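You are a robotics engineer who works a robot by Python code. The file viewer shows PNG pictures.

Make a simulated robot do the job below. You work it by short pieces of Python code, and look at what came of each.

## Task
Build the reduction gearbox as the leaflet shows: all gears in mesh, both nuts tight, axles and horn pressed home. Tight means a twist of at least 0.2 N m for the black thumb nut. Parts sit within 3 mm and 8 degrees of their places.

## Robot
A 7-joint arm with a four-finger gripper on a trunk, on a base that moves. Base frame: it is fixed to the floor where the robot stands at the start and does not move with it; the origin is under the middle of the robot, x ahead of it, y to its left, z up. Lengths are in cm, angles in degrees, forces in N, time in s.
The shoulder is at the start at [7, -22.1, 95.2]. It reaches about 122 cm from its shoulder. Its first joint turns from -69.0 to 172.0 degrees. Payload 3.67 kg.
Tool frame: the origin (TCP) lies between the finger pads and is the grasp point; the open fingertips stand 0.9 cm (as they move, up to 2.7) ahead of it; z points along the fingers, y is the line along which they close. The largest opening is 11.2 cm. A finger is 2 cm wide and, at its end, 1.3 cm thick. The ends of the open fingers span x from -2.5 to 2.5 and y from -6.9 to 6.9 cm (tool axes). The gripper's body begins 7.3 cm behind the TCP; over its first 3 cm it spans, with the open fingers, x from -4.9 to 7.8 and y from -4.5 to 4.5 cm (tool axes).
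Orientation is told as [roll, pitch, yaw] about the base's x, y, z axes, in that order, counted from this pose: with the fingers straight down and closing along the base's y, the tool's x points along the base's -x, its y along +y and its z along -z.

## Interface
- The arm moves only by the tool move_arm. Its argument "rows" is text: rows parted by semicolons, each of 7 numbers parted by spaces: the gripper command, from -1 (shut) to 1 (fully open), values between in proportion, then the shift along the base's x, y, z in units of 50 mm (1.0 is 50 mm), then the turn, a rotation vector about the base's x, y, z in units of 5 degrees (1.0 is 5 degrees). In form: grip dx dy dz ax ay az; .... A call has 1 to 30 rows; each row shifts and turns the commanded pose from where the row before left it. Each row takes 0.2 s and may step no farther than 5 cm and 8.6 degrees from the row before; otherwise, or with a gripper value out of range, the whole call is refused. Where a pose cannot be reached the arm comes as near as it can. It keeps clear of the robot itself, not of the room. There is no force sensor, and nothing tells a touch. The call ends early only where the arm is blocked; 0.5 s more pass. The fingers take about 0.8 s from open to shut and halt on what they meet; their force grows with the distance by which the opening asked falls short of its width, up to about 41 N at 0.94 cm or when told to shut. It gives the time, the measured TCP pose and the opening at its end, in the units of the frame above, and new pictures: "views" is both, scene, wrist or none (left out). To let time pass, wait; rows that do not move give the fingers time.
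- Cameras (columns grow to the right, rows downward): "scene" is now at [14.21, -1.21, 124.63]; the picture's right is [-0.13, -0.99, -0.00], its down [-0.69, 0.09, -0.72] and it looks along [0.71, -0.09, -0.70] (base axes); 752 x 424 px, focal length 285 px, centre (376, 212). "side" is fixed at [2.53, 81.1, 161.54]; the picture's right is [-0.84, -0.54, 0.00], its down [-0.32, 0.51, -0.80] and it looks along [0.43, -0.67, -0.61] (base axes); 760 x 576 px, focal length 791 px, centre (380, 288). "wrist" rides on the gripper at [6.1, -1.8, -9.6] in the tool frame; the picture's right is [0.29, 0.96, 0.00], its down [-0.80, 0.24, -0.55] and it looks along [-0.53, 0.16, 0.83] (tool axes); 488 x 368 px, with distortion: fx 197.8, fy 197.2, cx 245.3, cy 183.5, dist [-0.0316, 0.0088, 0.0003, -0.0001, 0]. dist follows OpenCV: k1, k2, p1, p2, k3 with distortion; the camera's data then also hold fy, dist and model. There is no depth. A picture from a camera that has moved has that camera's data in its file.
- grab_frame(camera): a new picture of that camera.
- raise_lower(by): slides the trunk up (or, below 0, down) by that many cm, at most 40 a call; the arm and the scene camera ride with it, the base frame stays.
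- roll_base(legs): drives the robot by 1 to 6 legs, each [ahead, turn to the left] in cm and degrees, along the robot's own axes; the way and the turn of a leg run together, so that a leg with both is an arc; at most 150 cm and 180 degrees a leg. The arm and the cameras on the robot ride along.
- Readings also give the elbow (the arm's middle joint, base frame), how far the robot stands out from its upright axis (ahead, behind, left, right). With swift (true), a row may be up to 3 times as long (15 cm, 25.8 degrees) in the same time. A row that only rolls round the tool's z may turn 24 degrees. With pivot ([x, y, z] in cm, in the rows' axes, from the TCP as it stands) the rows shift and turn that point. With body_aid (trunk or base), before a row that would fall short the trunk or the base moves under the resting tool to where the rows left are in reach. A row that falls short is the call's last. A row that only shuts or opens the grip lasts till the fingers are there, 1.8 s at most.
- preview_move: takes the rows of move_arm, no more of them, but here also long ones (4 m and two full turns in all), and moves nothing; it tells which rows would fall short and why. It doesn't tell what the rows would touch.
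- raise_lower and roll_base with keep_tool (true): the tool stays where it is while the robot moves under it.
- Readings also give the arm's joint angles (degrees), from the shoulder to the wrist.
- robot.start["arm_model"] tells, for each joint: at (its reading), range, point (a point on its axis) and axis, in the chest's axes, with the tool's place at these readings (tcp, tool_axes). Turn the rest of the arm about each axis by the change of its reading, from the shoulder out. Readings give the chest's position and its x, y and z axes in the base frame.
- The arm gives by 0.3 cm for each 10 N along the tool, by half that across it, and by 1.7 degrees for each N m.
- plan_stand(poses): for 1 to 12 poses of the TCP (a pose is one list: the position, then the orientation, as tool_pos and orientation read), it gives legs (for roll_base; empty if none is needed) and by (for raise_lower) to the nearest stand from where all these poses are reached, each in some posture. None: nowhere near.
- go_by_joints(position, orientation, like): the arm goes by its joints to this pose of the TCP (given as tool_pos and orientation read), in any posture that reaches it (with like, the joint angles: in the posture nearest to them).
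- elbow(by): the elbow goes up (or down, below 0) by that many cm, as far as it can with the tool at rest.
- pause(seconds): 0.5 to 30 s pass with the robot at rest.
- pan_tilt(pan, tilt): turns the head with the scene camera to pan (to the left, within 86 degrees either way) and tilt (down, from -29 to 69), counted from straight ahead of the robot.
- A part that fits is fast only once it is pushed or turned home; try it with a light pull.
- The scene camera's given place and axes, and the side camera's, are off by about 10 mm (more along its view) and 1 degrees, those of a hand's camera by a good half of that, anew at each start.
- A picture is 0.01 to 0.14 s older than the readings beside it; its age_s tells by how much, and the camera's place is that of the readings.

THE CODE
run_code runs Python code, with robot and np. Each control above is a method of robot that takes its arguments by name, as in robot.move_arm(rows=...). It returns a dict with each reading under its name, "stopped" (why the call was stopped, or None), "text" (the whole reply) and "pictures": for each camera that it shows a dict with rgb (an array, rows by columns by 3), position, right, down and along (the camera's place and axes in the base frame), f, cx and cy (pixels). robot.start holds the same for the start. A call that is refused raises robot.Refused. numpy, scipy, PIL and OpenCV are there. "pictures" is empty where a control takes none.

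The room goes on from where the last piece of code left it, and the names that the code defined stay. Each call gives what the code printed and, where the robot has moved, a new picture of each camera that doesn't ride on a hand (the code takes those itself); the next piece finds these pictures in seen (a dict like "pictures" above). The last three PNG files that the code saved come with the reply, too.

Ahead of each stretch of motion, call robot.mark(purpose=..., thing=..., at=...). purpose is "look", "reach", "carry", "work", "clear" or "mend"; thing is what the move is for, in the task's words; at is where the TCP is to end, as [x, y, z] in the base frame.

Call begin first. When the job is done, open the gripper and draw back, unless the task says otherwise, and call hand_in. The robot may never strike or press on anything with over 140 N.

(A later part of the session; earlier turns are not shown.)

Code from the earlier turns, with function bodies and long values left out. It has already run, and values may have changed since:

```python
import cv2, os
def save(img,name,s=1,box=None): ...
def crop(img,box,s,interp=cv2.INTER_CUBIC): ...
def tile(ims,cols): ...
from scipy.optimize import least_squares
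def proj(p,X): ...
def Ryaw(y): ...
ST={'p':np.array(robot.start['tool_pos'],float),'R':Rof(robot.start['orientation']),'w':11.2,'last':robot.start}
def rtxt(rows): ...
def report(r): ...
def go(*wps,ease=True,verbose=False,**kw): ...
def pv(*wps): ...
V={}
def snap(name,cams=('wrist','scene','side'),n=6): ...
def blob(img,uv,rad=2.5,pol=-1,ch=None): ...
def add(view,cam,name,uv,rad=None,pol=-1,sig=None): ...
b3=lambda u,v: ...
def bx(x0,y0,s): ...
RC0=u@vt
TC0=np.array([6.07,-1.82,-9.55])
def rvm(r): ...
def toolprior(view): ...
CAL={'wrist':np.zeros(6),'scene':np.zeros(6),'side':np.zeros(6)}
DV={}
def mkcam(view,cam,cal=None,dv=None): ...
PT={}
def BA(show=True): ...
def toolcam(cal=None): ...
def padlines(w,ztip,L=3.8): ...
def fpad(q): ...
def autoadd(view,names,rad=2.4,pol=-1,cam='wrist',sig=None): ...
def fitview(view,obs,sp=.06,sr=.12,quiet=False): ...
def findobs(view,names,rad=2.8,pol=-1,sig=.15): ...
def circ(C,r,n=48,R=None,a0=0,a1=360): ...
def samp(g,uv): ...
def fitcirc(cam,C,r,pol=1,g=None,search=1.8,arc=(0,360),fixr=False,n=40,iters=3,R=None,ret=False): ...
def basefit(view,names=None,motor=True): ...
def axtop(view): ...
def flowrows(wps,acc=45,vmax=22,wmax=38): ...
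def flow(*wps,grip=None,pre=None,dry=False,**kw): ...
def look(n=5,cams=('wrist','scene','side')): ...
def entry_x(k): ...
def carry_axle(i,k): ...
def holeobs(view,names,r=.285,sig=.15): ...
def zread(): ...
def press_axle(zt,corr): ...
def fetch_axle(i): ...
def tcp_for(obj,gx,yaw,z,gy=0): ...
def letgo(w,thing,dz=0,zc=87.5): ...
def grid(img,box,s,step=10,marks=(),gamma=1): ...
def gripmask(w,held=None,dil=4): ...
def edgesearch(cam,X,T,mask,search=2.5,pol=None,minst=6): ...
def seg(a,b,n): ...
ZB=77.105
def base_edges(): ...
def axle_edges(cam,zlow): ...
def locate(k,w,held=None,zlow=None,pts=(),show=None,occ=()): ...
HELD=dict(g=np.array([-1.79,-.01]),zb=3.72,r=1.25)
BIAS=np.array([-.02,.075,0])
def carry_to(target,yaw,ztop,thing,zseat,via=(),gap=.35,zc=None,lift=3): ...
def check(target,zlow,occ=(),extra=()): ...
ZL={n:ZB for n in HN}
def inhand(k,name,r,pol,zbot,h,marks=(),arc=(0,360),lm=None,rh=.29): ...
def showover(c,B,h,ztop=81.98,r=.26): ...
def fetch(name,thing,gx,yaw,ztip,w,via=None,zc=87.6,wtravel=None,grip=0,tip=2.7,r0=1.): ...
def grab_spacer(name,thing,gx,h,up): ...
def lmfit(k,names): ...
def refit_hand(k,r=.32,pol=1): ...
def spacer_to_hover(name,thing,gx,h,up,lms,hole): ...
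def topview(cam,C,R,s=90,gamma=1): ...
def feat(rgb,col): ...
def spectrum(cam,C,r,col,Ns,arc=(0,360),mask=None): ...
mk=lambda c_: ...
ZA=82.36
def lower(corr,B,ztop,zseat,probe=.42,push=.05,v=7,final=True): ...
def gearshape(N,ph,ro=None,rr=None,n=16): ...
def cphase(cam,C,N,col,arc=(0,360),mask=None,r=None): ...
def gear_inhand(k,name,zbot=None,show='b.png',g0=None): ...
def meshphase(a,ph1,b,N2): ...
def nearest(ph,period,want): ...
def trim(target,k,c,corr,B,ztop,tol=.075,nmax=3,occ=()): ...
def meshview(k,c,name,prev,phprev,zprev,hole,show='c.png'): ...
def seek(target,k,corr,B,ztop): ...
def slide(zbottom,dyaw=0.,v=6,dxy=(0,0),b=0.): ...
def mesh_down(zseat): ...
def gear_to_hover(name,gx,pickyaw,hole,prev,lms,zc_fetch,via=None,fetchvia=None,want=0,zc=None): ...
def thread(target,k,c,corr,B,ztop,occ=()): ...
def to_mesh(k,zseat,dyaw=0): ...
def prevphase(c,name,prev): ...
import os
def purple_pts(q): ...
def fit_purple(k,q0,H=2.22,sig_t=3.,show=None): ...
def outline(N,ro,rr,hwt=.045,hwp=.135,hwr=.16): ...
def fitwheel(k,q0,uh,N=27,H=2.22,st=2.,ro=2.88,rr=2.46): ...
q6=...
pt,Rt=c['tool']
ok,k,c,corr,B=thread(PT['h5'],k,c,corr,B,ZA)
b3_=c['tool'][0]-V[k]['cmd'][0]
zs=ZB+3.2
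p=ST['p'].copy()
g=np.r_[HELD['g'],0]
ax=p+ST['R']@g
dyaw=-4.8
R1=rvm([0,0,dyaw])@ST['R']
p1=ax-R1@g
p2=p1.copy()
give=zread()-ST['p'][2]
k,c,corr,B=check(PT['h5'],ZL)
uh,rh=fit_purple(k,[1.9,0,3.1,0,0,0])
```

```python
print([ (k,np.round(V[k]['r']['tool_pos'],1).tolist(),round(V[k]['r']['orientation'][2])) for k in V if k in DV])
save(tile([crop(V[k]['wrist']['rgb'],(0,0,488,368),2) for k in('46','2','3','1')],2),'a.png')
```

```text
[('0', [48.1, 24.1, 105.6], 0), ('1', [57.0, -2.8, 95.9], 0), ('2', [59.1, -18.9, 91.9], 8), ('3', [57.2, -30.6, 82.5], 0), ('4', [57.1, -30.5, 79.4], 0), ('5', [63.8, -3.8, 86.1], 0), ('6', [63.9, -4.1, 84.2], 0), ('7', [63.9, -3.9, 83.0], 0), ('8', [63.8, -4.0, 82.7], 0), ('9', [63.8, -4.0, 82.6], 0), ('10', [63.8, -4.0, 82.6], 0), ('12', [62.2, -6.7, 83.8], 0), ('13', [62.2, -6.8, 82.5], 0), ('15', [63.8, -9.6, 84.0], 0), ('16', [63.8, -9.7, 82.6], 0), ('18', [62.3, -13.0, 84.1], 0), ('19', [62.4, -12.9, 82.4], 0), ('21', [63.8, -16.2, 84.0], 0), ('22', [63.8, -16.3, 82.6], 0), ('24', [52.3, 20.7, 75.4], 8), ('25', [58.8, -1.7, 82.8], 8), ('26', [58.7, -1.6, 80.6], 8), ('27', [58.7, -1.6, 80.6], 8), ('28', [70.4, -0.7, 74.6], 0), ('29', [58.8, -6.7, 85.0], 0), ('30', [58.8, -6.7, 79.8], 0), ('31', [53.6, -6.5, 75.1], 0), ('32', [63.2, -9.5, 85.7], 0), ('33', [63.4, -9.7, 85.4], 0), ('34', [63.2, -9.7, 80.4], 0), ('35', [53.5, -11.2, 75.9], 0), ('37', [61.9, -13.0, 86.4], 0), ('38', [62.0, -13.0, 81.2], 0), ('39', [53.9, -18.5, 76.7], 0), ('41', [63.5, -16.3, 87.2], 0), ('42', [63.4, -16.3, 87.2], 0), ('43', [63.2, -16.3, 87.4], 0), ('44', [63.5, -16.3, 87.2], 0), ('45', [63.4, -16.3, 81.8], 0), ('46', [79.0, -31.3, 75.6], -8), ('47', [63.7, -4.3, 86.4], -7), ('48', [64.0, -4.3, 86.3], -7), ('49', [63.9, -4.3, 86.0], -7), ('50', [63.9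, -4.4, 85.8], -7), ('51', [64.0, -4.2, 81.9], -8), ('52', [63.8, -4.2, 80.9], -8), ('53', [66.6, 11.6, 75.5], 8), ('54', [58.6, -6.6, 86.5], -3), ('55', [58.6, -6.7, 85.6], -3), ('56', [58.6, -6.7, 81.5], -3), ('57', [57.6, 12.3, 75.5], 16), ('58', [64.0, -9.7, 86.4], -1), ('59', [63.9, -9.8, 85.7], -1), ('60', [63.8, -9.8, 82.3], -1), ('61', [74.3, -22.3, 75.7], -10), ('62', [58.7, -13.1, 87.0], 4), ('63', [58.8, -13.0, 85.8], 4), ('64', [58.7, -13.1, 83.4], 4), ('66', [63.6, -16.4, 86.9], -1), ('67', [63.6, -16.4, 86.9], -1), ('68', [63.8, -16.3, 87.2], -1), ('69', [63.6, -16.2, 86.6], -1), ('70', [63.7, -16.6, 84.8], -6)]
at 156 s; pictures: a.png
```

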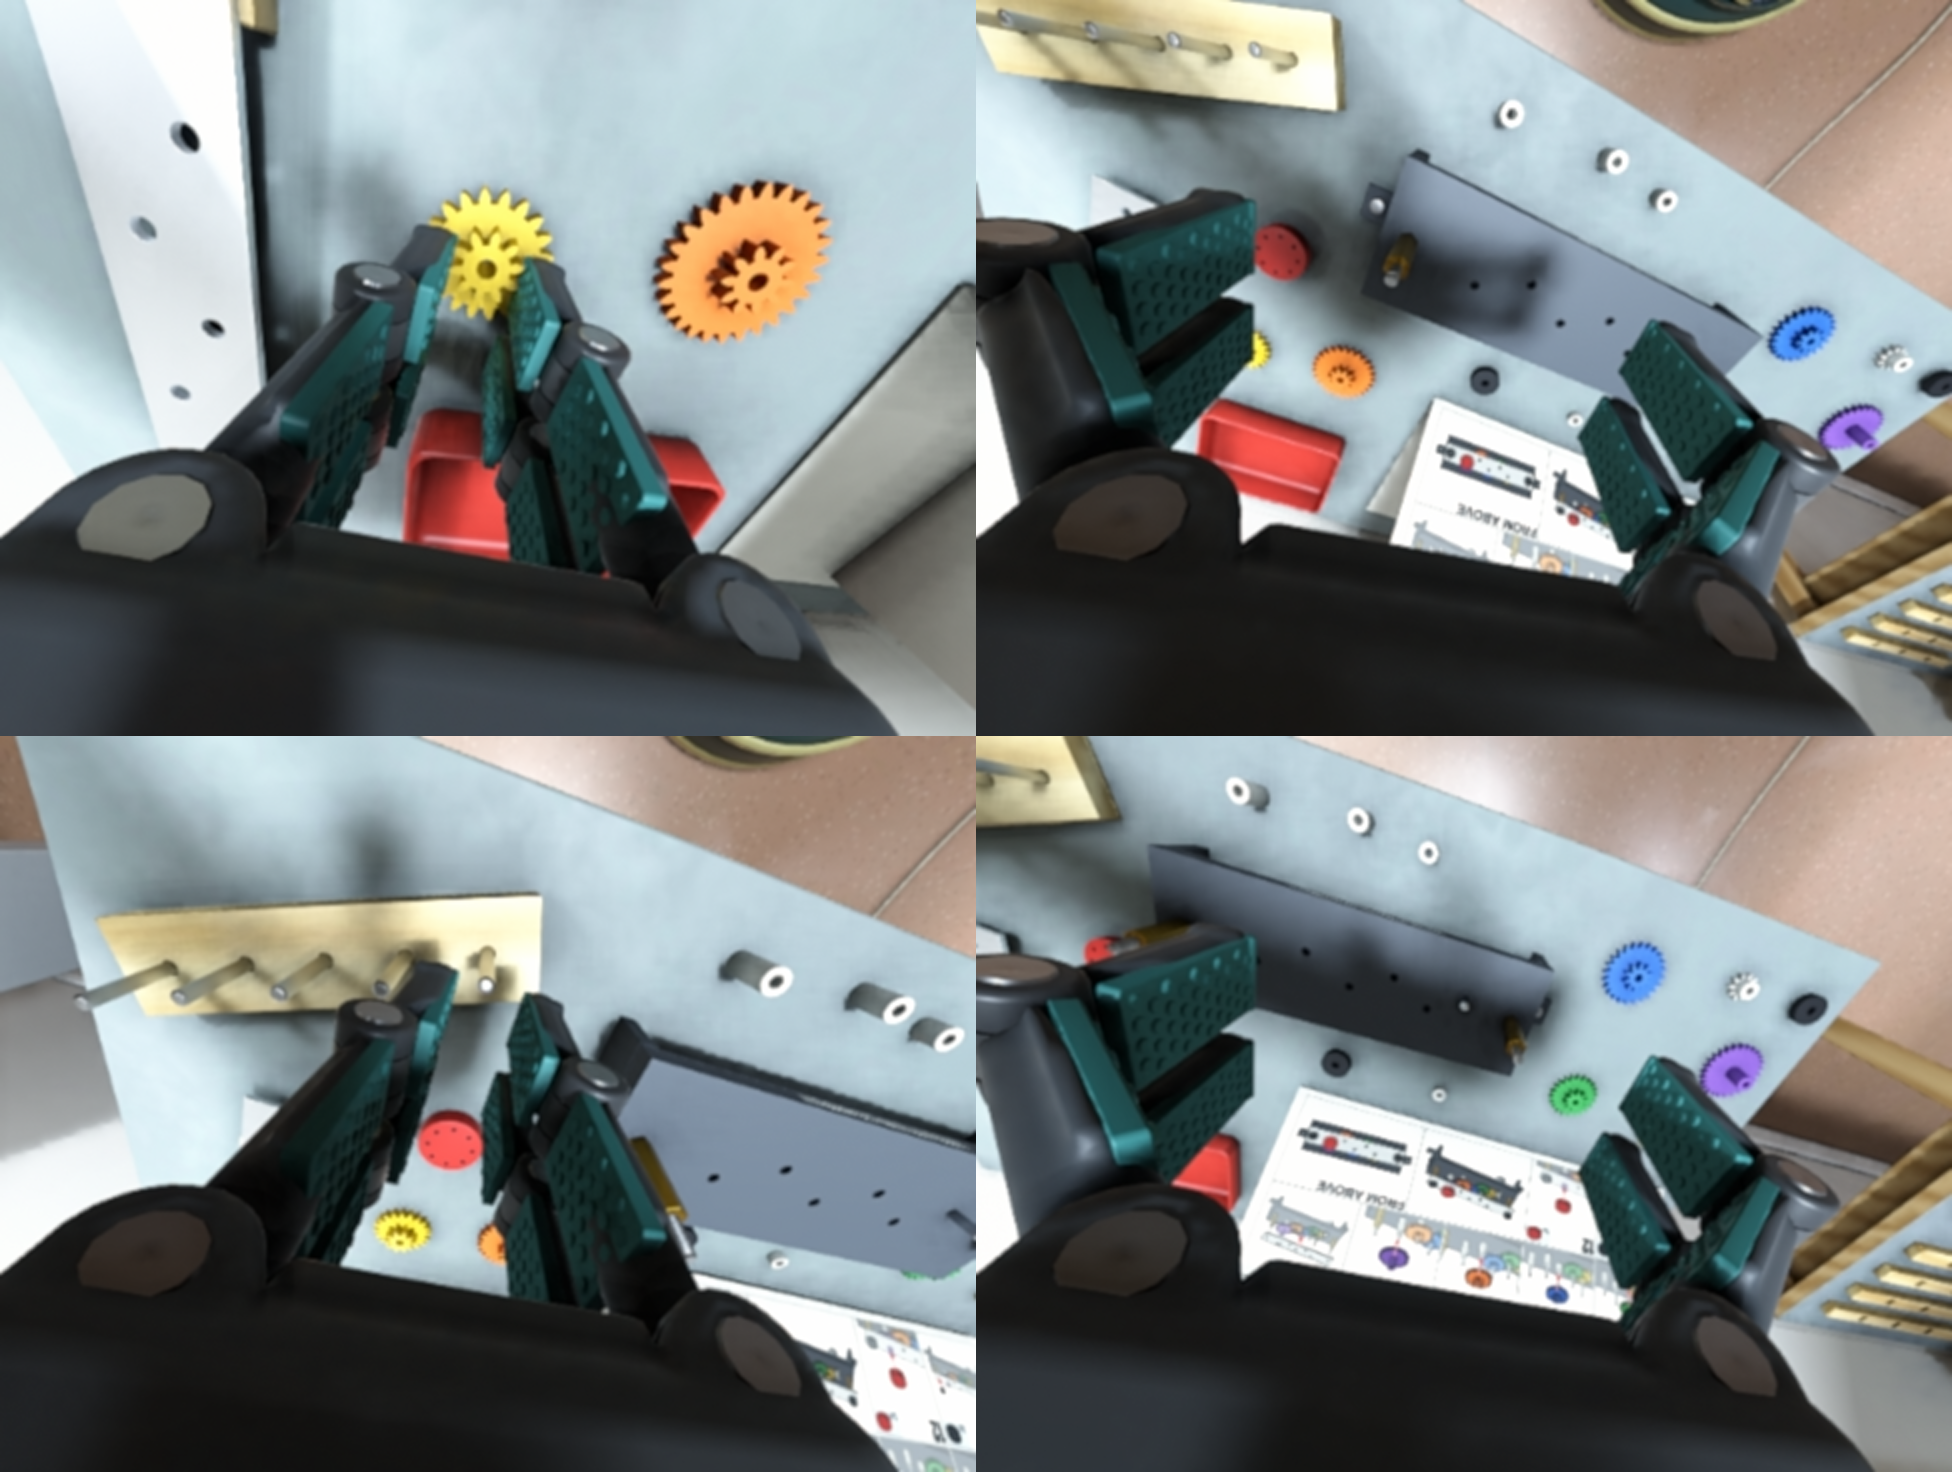

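```python
def rect(cam,x0,x1,y0,y1,z,s=50,gamma=1,step=1):
    """top view: columns = +x, rows = -y"""
    xs=x0+(np.arange(int((x1-x0)*s))+.5)/s; ys=y1-(np.arange(int((y1-y0)*s))+.5)/s
    X=np.stack([xs[None,:]+0*ys[:,None],ys[:,None]+0*xs[None,:],np.full((len(ys),len(xs)),z)],-1)
    uv=proj(cam,X.reshape(-1,3)).reshape(len(ys),len(xs),2).astype(np.float32)
    im=cv2.remap(cam['rgb'].astype(np.float32),uv[...,0],uv[...,1],cv2.INTER_CUBIC)
    im=np.ascontiguousarray((255*(np.clip(im,0,255)/255)**gamma).astype(np.uint8))
    for x in np.arange(np.ceil(x0),x1,step):
        u=int((x-x0)*s); cv2.line(im,(u,0),(u,8),(255,0,0),1); cv2.putText(im,f'{x:g}',(u+1,20),0,.35,(255,0,0),1)
    for y in np.arange(np.ceil(y0),y1,step):
        v=int((y1-y)*s); cv2.line(im,(0,v),(8,v),(255,0,0),1); cv2.putText(im,f'{y:g}',(9,v+4),0,.35,(255,0,0),1)
    return im
ims=[rect(mkcam(k,'wrist'),64,97,-44.5,-35.5,73.7,45,gamma=1.6) for k in('46','61','68')]+[rect(mkcam('64','side'),64,97,-44.5,-35.5,73.7,45),rect(mkcam('64','scene'),64,97,-44.5,-35.5,73.7,45)]
save(tile(ims,1),'a.png')
```

```text
at 156 s; pictures: none, as the robot has not moved
```

View a.png

```text
The path a.png is not an absolute path, it should start with `/`. Maybe you meant /a.png?
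```

```python
print(os.getcwd(),[i.shape for i in ims])
save(tile(ims[:3],1),'b.png'); save(tile(ims[3:],1),'c.png')
```

```text
/workdir/runs/start0 [(405, 1485, 3), (405, 1485, 3), (405, 1485, 3), (405, 1485, 3), (405, 1485, 3)]
at 156 s; pictures: b.png, c.png
```

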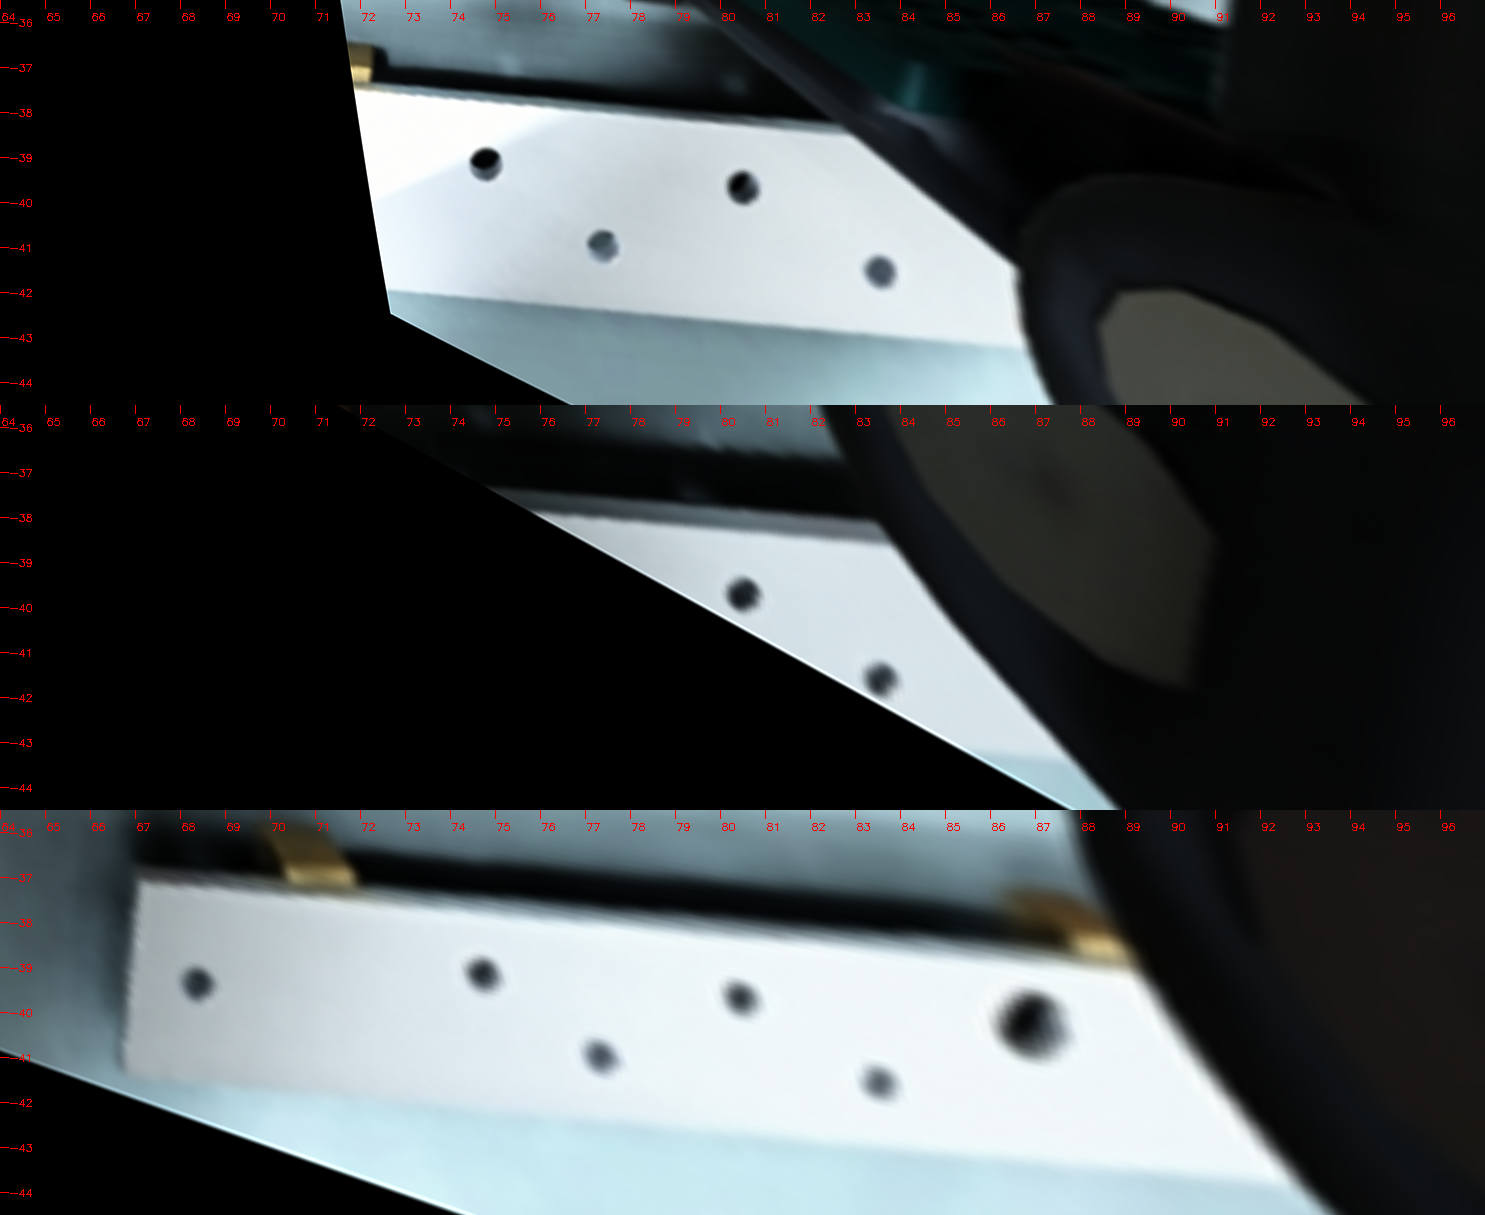

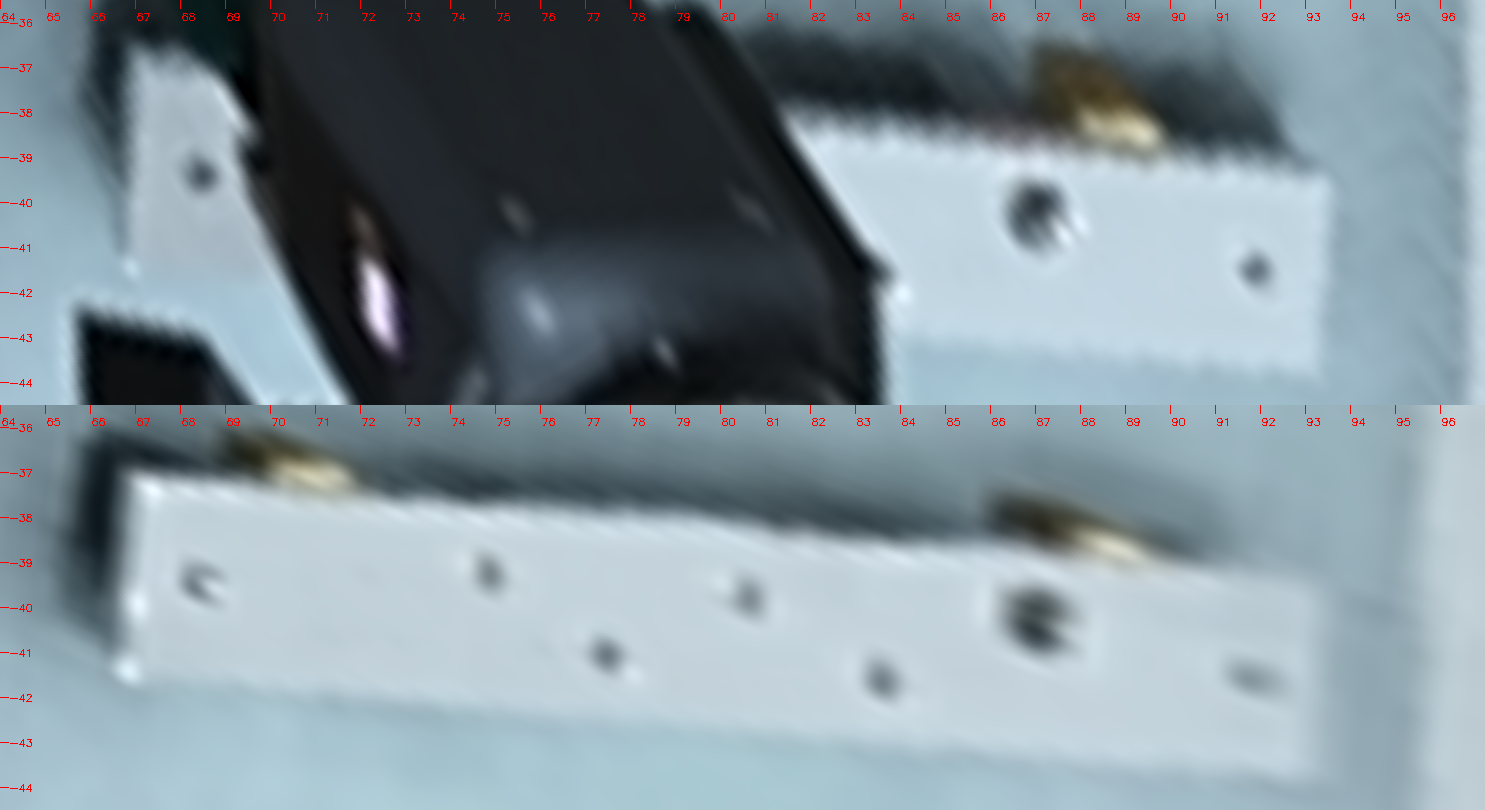

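```python
def shots(P,keys,half=22,s=8,mk=None,gamma=.8):
    ims=[]
    for k in keys:
        c=mkcam(k,'wrist'); u=proj(c,P)[0]
        if not(half<u[0]<488-half and half<u[1]<368-half): continue
        u=u.astype(int); im=grid(c['rgb'],(u[0]-half,u[1]-half,u[0]+half,u[1]+half),s,marks=mk(c) if mk else (),gamma=gamma)
        im=np.ascontiguousarray(im); cv2.putText(im,k,(half*s*2-45,half*s*2-8),0,.8,(255,255,0),2); ims.append(im)
    return ims
def hexpts(C,r,ph): 
    t=np.radians(ph+60*np.arange(7)); return np.array(C)+r*np.stack([np.cos(t),np.sin(t),0*t],1)
PL=np.array([61.26,2.33,83.4]); PR=np.array([61.26,-21.17,83.4])
ims=shots(PL-[0,0,1],['5','25','29','32','47','54','58','41'],half=28,s=7,mk=lambda c:[proj(c,circ(PL,.3)),proj(c,circ([*PL[:2],81.3],.3))])
ims+=shots(PR-[0,0,1],['2','21','37','41','58','62','68','70'],half=28,s=7,mk=lambda c:[proj(c,circ(PR,.3)),proj(c,circ([*PR[:2],81.3],.3))])
save(tile(ims,4),'a.png')
```

```text
at 156 s; pictures: a.png
```

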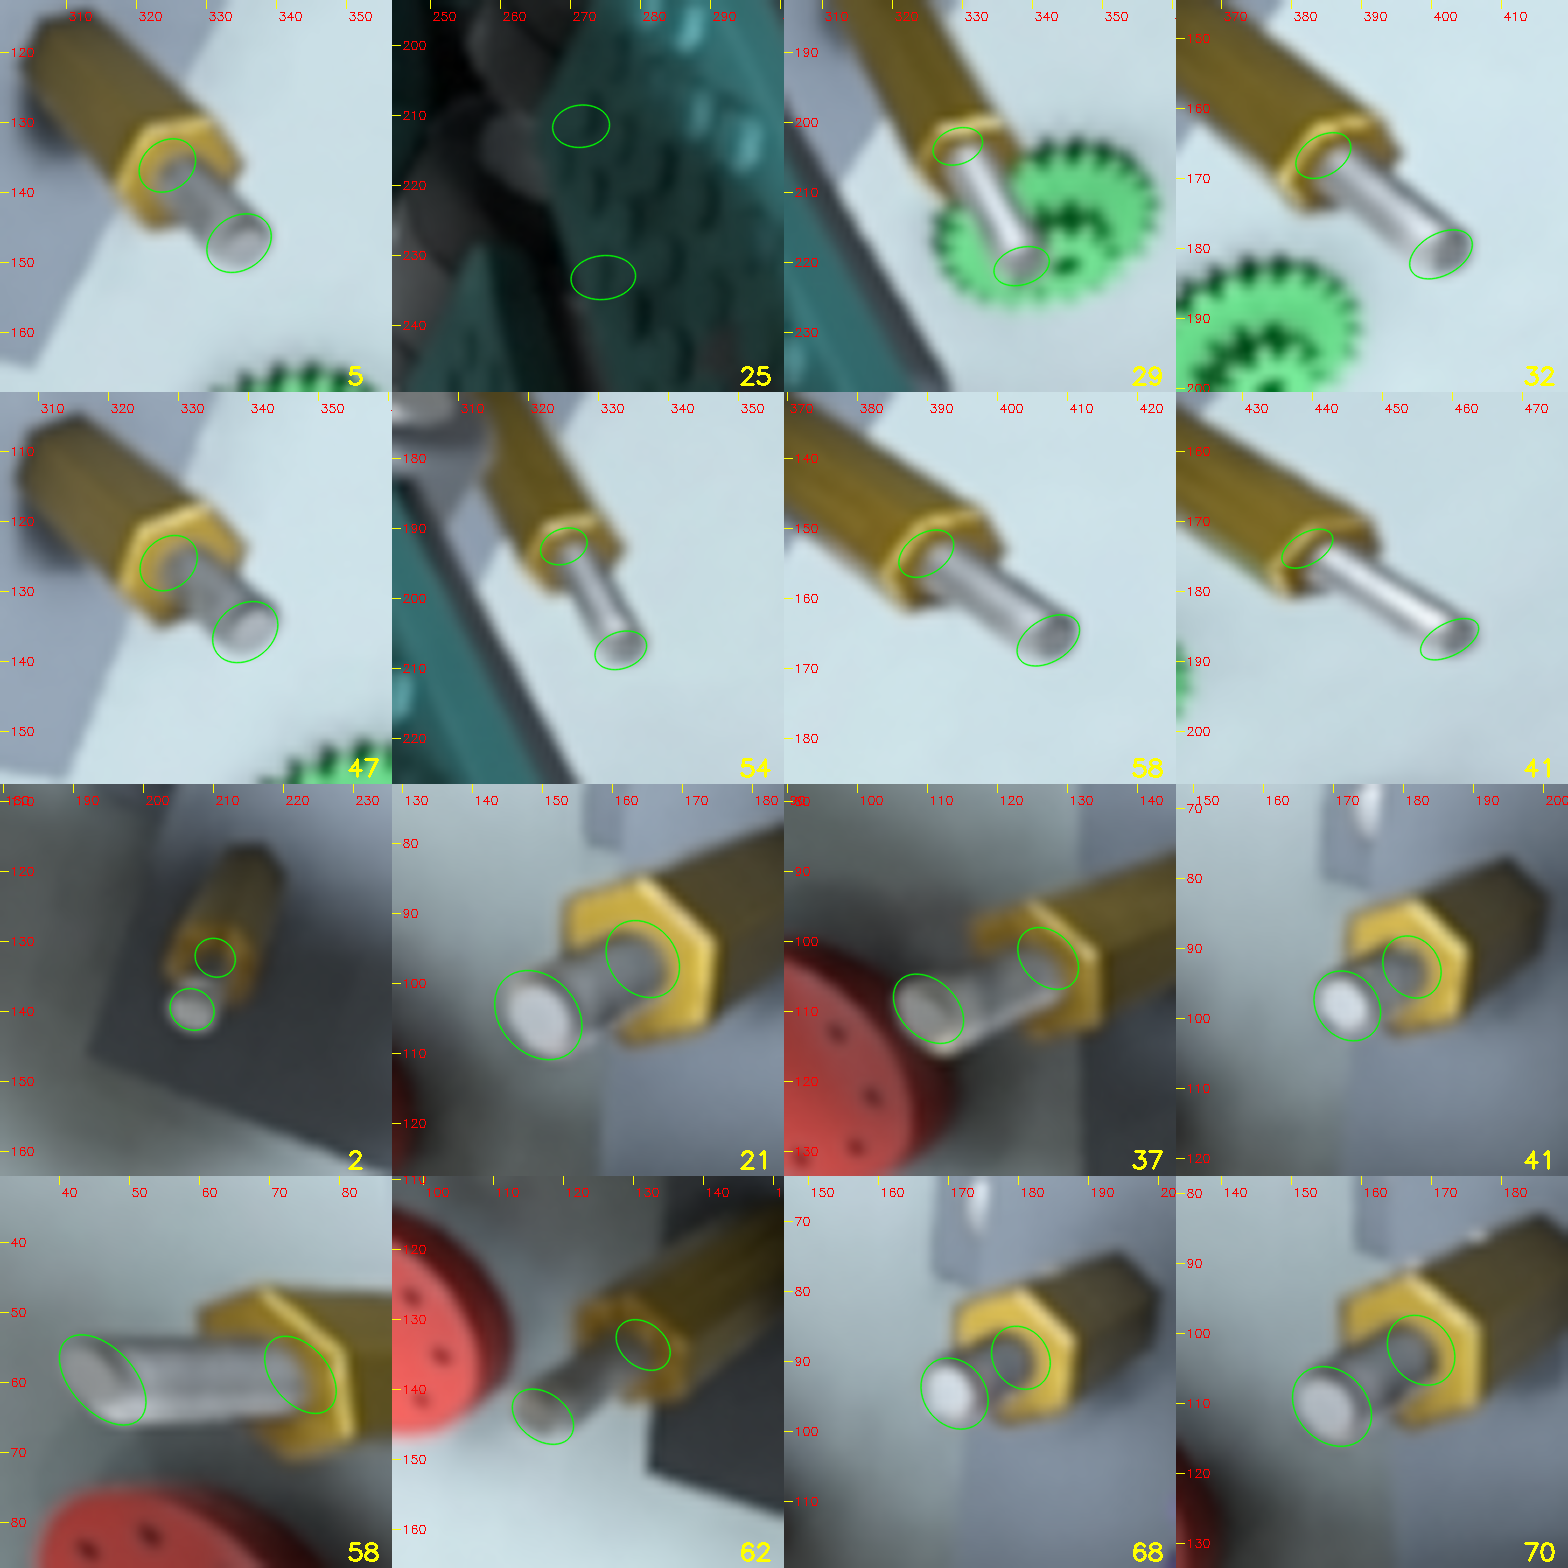

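```python
def studfit(P,keys):
    q=np.array([P[0],P[1],.3]); cams={k:mkcam(k,'wrist') for k in keys}; z=np.zeros((368,488),np.uint8)
    def pts(q,c):
        d=q[:2]-c['position'][:2]; t=np.array([-d[1],d[0]])/np.linalg.norm(d)
        return np.array([[*(q[:2]+s*q[2]*t),zz] for s in(-1,1) for zz in np.linspace(82.0,83.2,8)])
    for it in range(3):
        O=[]
        for k,c in cams.items():
            X=pts(q,c); i,uv,N,st=edgesearch(c,X,np.tile([0,0,1.],(16,1)),z,1.6); O.append((c,i,uv,N))
        s=least_squares(lambda q:np.concatenate([((proj(c,pts(q,c)[i])-uv)*N).sum(1) for c,i,uv,N in O if len(i)]),q,loss='soft_l1',f_scale=.3); q=s.x
    print(np.round(q,3),len(s.fun),np.median(abs(s.fun))); return q
studfit(PL,['5','6','12','29','32','47','48','54','55','58','59','41','62','68'])
studfit(PR,['21','22','18','37','41','58','59','62','63','68','69','70'])
ims=[]
for zz in(81.5,81.6,81.7):
    ims+=shots(PR-[0,0,1.8],['21','58','70'],half=18,s=10,mk=lambda c:[proj(c,hexpts([*PR[:2],zz],.635,30)),proj(c,hexpts([*PR[:2],zz],.635,0)),proj(c,circ([*PR[:2],zz],.3))])
save(tile(ims,3),'a.png')
# plate holes
g0={'s0':(68.38,-39.35),'a1':(74.76,-39.15),'a2':(77.38,-40.97),'a3':(80.5,-39.67),'a4':(83.55,-41.55),'a5':(86.95,-40.28)}
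for k_ in('46','61','41','44','62','66','68','69','70'):
    c_=mkcam(k_,'wrist'); out=[]
    for n,p_ in g0.items():
        u=proj(c_,[*p_,73.7])[0]
        if not(8<u[0]<480 and 8<u[1]<250) or gripmask(2,dil=0)[int(u[1]),int(u[0])]: continue
        C_,r_,sd_,nn=fitcirc(c_,[*p_,73.7],.75 if n=='a5' else .35,ret=True); out.append(f'{n} {C_[0]:.2f},{C_[1]:.2f} r{r_:.2f}')
    print(k_,' | '.join(out))
```

```text
[61.219  2.324  0.281] 176 0.24901338430671693
[ 61.281 -21.23    0.294] 142 0.27482954849215824
46 a1 74.80,-39.16 r0.35 | a2 77.40,-40.98 r0.34 | a3 80.53,-39.69 r0.33
61 a3 80.52,-39.72 r0.32
41 s0 68.40,-39.38 r0.31 | a1 74.76,-39.18 r0.30 | a2 77.38,-41.02 r0.29 | a3 80.47,-39.69 r0.28 | a4 83.56,-41.59 r0.29 | a5 87.03,-40.34 r0.64
44 s0 68.42,-39.43 r0.32 | a1 74.79,-39.22 r0.30 | a2 77.43,-41.05 r0.29 | a3 80.53,-39.74 r0.28 | a4 83.62,-41.63 r0.29 | a5 87.04,-40.41 r0.62
62 a1 74.82,-39.22 r0.31 | a3 80.57,-39.76 r0.30 | a4 83.68,-41.63 r0.31 | a5 87.10,-40.43 r0.62
66 s0 68.44,-39.46 r0.31 | a1 74.78,-39.25 r0.29 | a2 77.41,-41.08 r0.30 | a3 80.54,-39.77 r0.30 | a4 83.63,-41.65 r0.30 | a5 87.06,-40.44 r0.61
68 s0 68.39,-39.37 r0.30 | a1 74.74,-39.16 r0.30 | a2 77.34,-40.99 r0.30 | a3 80.45,-39.69 r0.29 | a4 83.54,-41.58 r0.30 | a5 86.96,-40.34 r0.65
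69 s0 68.38,-39.36 r0.30 | a1 74.72,-39.16 r0.30 | a2 77.39,-41.02 r0.28 | a3 80.45,-39.69 r0.30 | a4 83.54,-41.56 r0.29 | a5 86.99,-40.34 r0.65
70 s0 68.39,-39.38 r0.31 | a1 74.73,-39.18 r0.30 | a2 77.36,-41.01 r0.29 | a3 80.47,-39.69 r0.29 | a4 83.55,-41.56 r0.30
at 156 s; pictures: a.png
```

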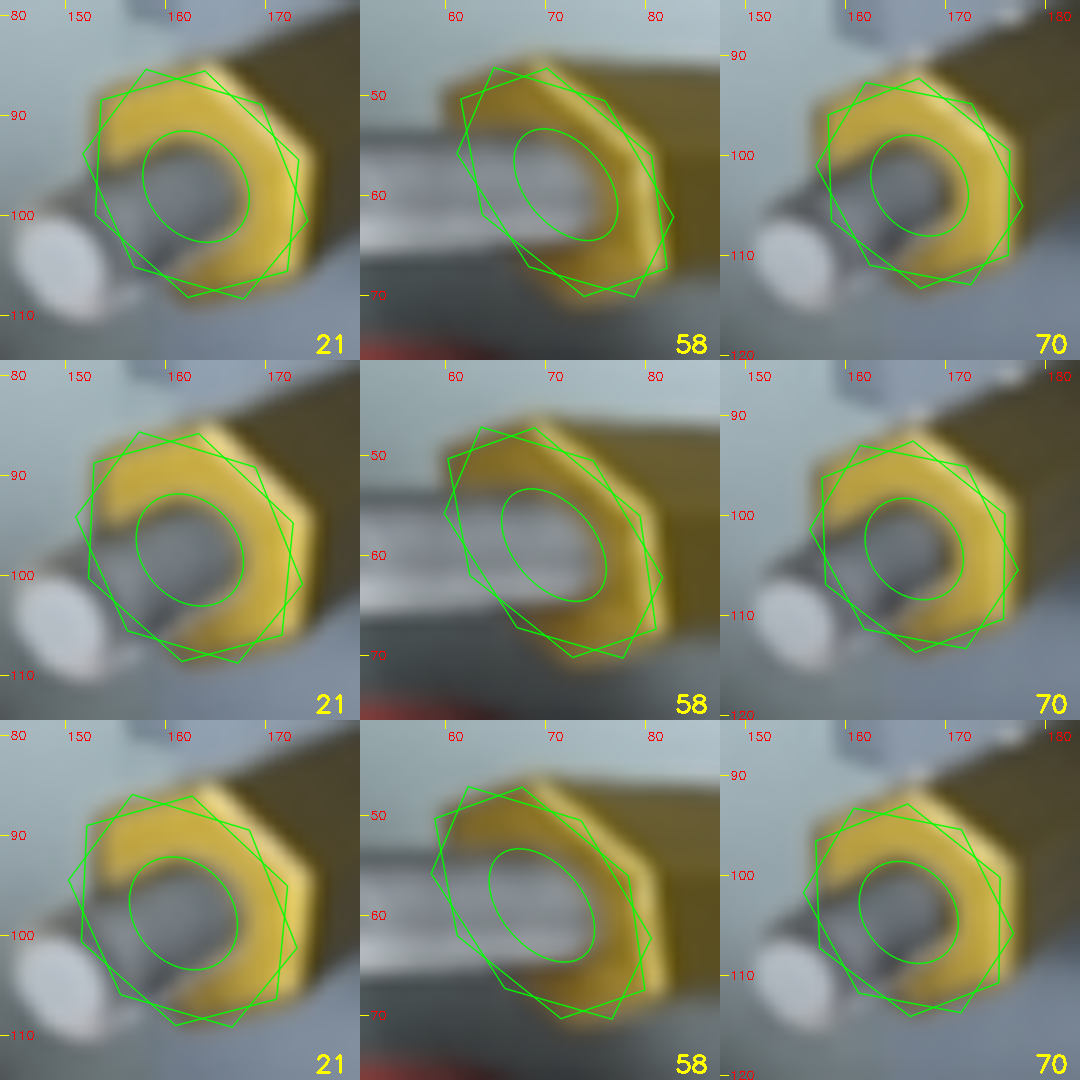

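```python
PT['postL']=np.array([61.256,2.34,83.4]); PT['postR']=np.array([61.265,-21.19,83.4]); ZH=81.6
ya=-5.35; d=np.array([np.cos(np.radians(ya)),np.sin(np.radians(ya)),0])
PT['plg']=np.array([68.40,-39.38,73.7])+7.2*d
letgo(2.6,'purple gear')
p=ST['p'].copy(); g=tcp_for(PT['plg'],0,ya,75.38)-BIAS; print(g)
robot.mark(purpose='reach',thing='top plate',at=list(g))
flow(dict(p=[p[0],p[1],87.2],v=14,r=.8),dict(p=[68,-25,87.0],r=4,w=4),dict(p=[g[0],g[1],81.5],yaw=ya,w=6.2,r=4),dict(p=g+[0,0,2.5],r=1,v=14),dict(p=g,w=5.8,v=7),grip=0)
k=look(8); print(k)
save(crop(V[k]['wrist']['rgb'],(0,0,488,368),3),'a.png')
```

```text
[ 75.58863472 -40.1263243   75.38      ]
t=161.0 pos=[75.57, -40.11, 75.35] ori=[0.0, -0.1, -5.4] open=4.4 | meas-cmd=[-0.02  0.02 -0.03] drot=[-0.01 -0.1  -0.05] stopped=None q=[104.2, 60.6, 73.7, 98.6, 96.2, 85.1, -137.8]
71
at 161 s; pictures: scene, side, a.png
```

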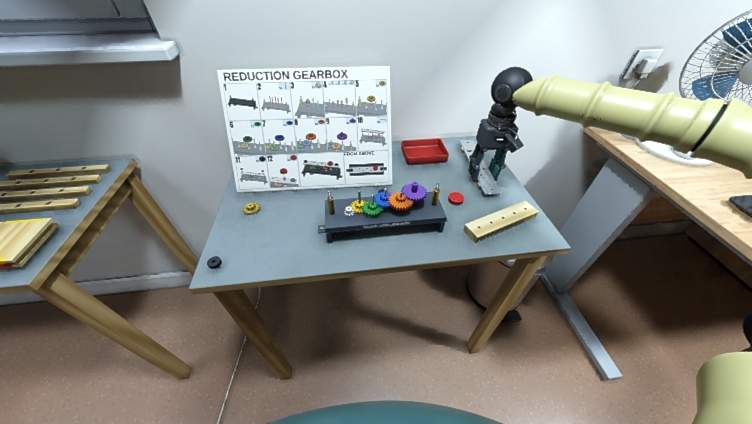

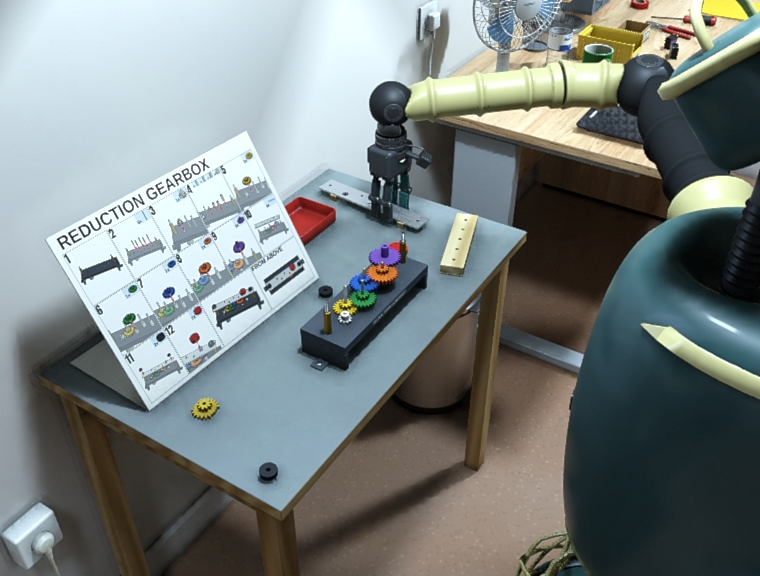

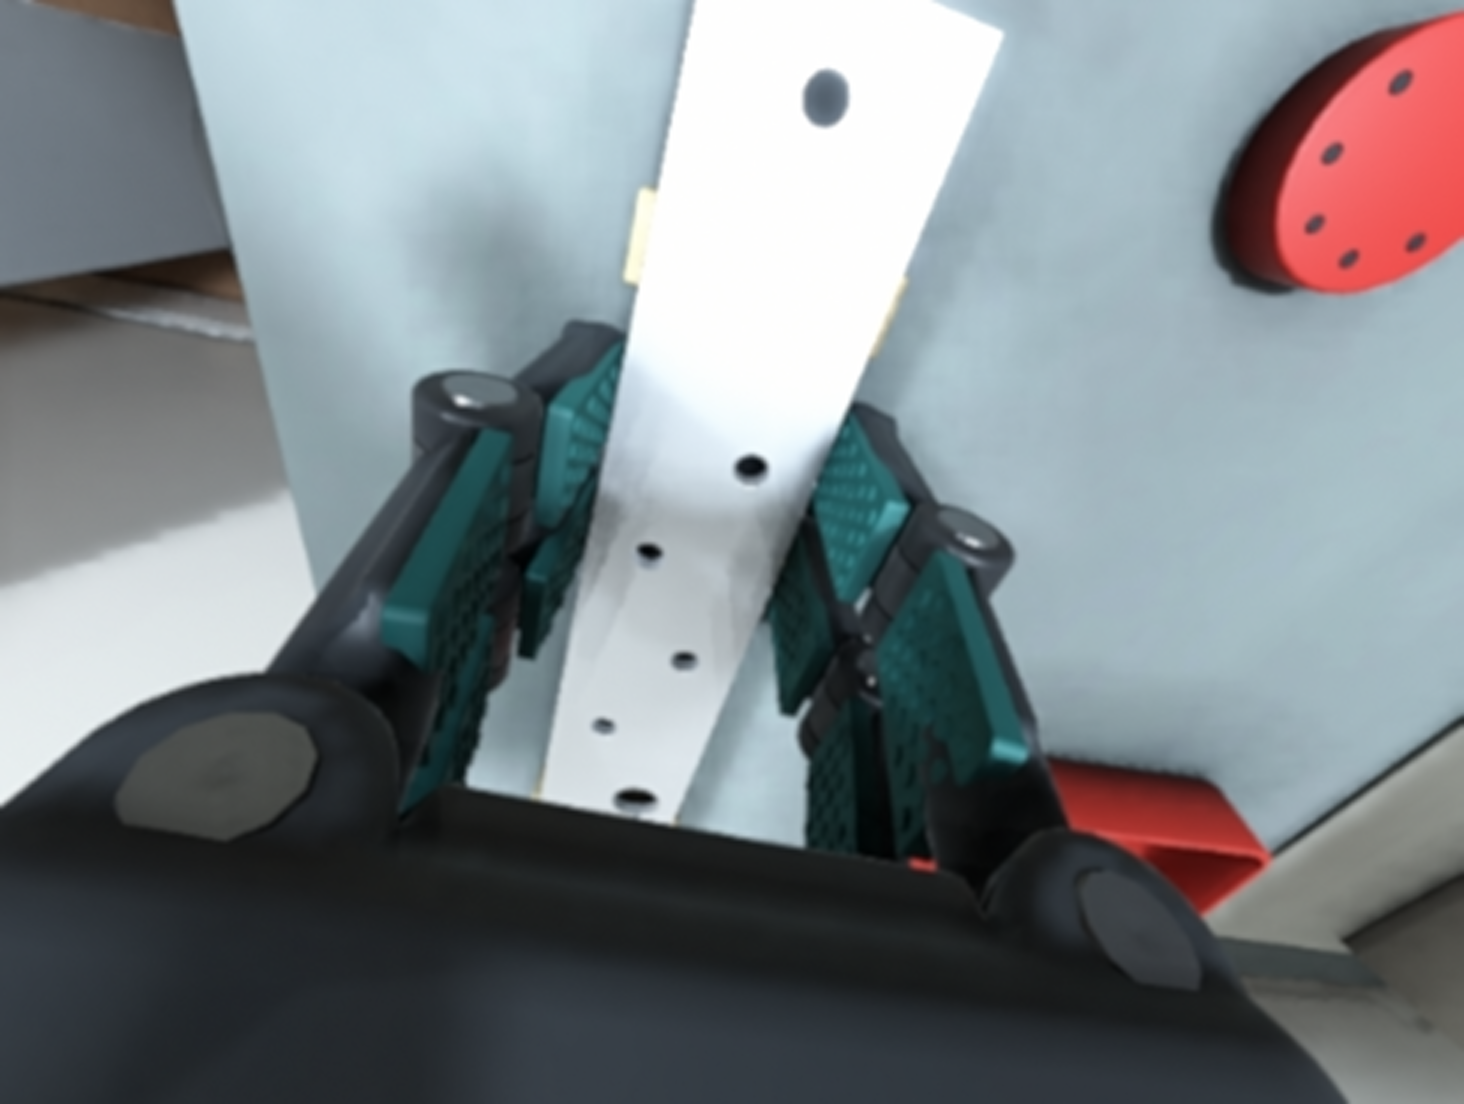

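```python
ZP=ZH+.4
def camat(pt,Rt,rgb):
    p=dict(V['71']['wrist']); cal=CAL['wrist']; p['position']=pt+Rt@(TC0+cal[:3]); p['right'],p['down'],p['along']=RC0@rvm(cal[3:]).T@Rt.T; p['tool']=(pt,Rt); p['rgb']=rgb; return p
PLH={n:np.array([*PT[n][:2],ZP]) for n in('postL','h1','h2','h3','h4','h5','postR')}
XC=61.26
def plate_edges():
    S=[seg((XC-2.2,3.7,ZP),(XC-2.2,-18,ZP),70),seg((XC+2.2,3.7,ZP),(XC+2.2,-18,ZP),70),seg((XC-2.1,3.84,ZP),(XC+2.1,3.84,ZP),12)]
    X=[s[0] for s in S]; T=[s[1] for s in S]; ID=[np.full(len(s[0]),i) for i,s in enumerate(S)]
    t=np.radians(np.arange(0,360,15))
    for j,(n,C_) in enumerate(PLH.items()):
        if n=='postR': continue
        r=.75 if n=='h5' else .35
        X.append(C_+r*np.stack([np.cos(t),np.sin(t),0*t],1)); T.append(np.stack([-np.sin(t),np.cos(t),0*t],1)); ID.append(np.full(len(t),3+j))
    return np.concatenate(X),np.concatenate(T),np.concatenate(ID)
def platefit(k,q0,show=None,srchs=(4,2.5,1.5,1.2),skip=(),prior=None):
    X,T,ID=plate_edges(); rgb=V[k]['wrist']['rgb']; q=np.array(q0,float)
    m=np.zeros((368,488),np.uint8); cv2.fillPoly(m,[np.array([[0,245],[140,258],[330,282],[488,330],[488,368],[0,368]])],1)
    keep=~np.isin(ID,skip); X,T,ID=X[keep],T[keep],ID[keep]
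    def cam(q): return camat(q[:3],rvm(q[3:6])@Ryaw(-90),rgb)
    # inward normals (away from the bright plate) for a common edge bias
    for srch in srchs:
        c_=cam(q); i,uv,N,st=edgesearch(c_,X,T,m,srch)
        out=np.cross(T[i],[0,0,1.]); cen=np.array([PLH[list(PLH)[j-3]] if j>=3 else [XC,-5,ZP] for j in ID[i]])
        sg=np.sign(((X[i]-cen)*out).sum(1))*np.where(ID[i]>=3,-1,1); out*=sg[:,None]
        sN=np.sign(((proj(c_,X[i]+.01*out)-proj(c_,X[i]))*N).sum(1))
        def f(q):
            e=((proj(cam(q),X[i])-uv)*N).sum(1)+sN*np.where(ID[i]>=3,q[6],q[7])
            pr=[q[6]/.5,q[7]/.3] if prior is None else (q[6:8]-prior[6:8])/.15
            return np.r_[e/.3,pr,(q[3:5])/1.]
        s=least_squares(f,q,loss='soft_l1'); q=s.x
    e=s.fun[:len(i)]*.3
    print('plate',k,np.round(q,3),'mad',{int(j):round(float(np.median(abs(e[ID[i]==j]))),2) for j in np.unique(ID[i])})
    if show: save(grid(rgb,(150,0,360,290),5,step=20,marks=list(proj(cam(q),X))),show)
    return q
qp=platefit('71',[XC,2.34-7.2,ZP+1.68,0,0,0,0,0],'b.png')
```

```text
plate 71 [ 6.1291e+01 -4.6970e+00  8.3713e+01 -9.3000e-02  4.4800e-01 -8.0000e-02
  2.2900e-01 -9.6000e-02] mad {0: 0.11, 1: 0.12, 2: 0.06, 3: 0.33, 4: 0.07, 5: 0.36, 6: 0.13, 7: 0.16, 8: 0.08}
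at 161 s; pictures: b.png
```

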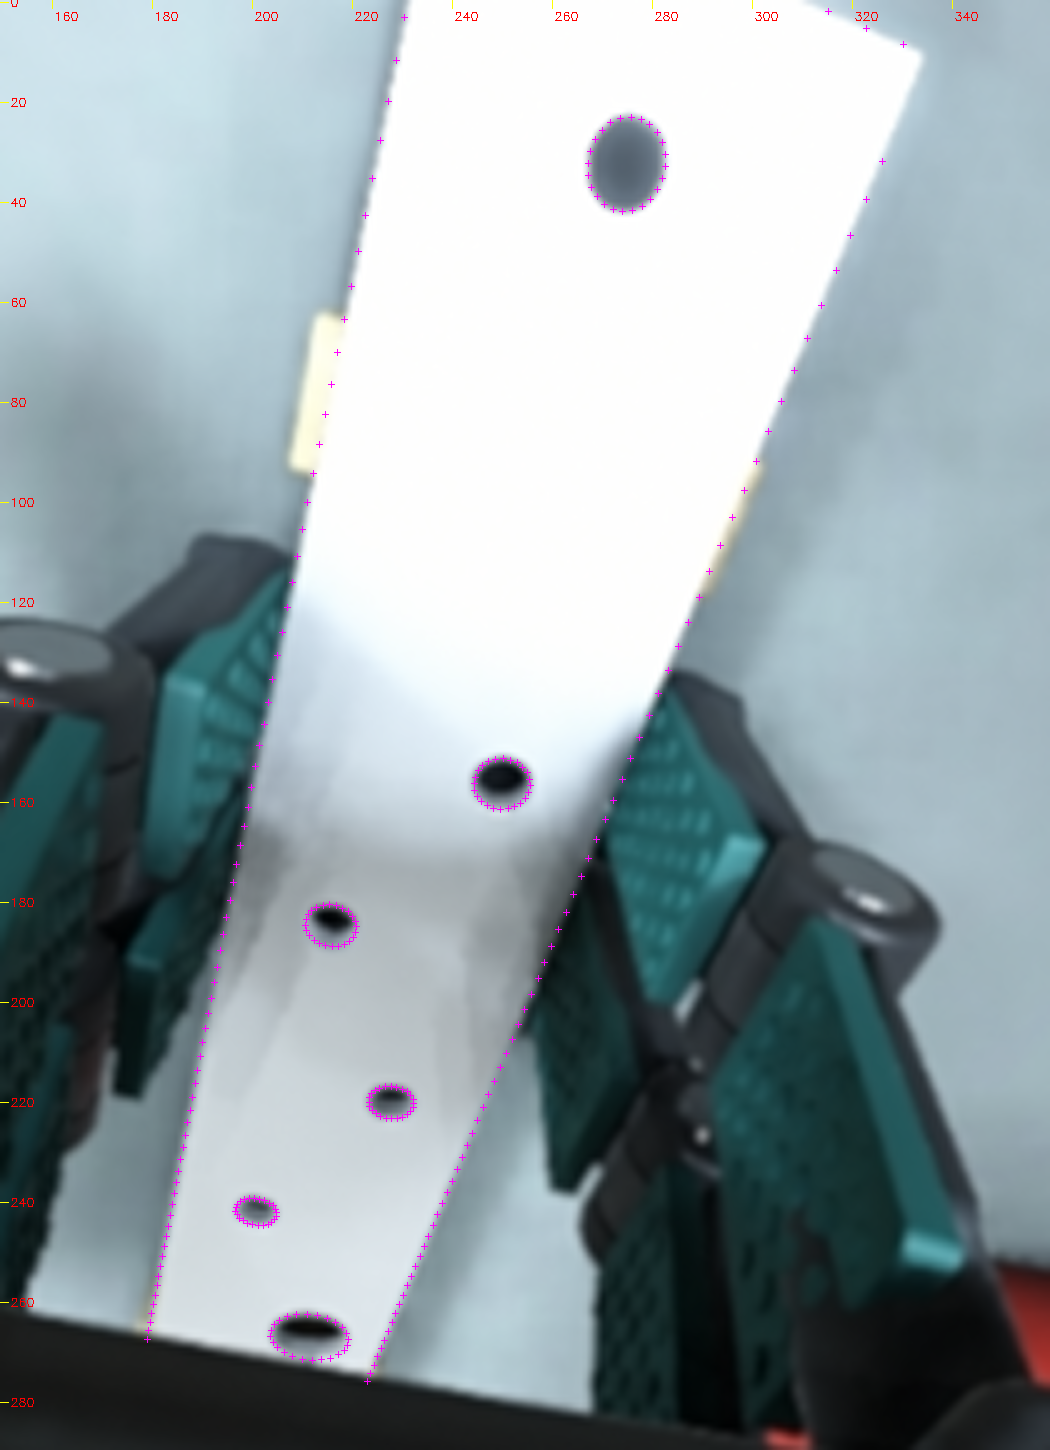

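```python
p=ST['p'].copy(); tgt=np.array([61.28,-4.70,83.71+1.8+.6])-BIAS
robot.mark(purpose='carry',thing='top plate',at=[tgt[0],tgt[1],83.7])
wps=[dict(p=p+[0,0,3],v=8,r=1.5),dict(p=[74.5,-37.5,87.6],r=5,yaw=-18,v=16),dict(p=[tgt[0],tgt[1],87.8],yaw=-90,r=1.3,v=16),dict(p=tgt,v=6)]
flow(*wps,dry=True,acc=30)
flow(*wps,acc=30)
k=look(8); print(k)
qp2=platefit(k,qp,'b.png')
save(crop(V[k]['wrist']['rgb'],(0,0,488,368),3),'a.png')
```

```text
18 every row is in reach
t=165.2 pos=[61.29, -4.63, 86.2] ori=[0.1, 0.0, -90.0] open=4.4 | meas-cmd=[-0.01  0.15  0.09] drot=[ 0.  -0.1  0. ] stopped=None q=[115.9, 36.6, 75.8, 117.1, 109.2, 82.4, -13.3]
72
plate 72 [ 6.1273e+01 -4.6880e+00  8.3727e+01 -1.1900e-01 -8.6000e-02 -1.2300e-01
  1.5000e-01 -4.6000e-02] mad {0: 0.14, 1: 0.16, 2: 0.31, 3: 0.36, 4: 0.27, 5: 0.16, 6: 0.06, 7: 0.15, 8: 0.17}
at 165 s; pictures: scene, side, b.png, a.png
```

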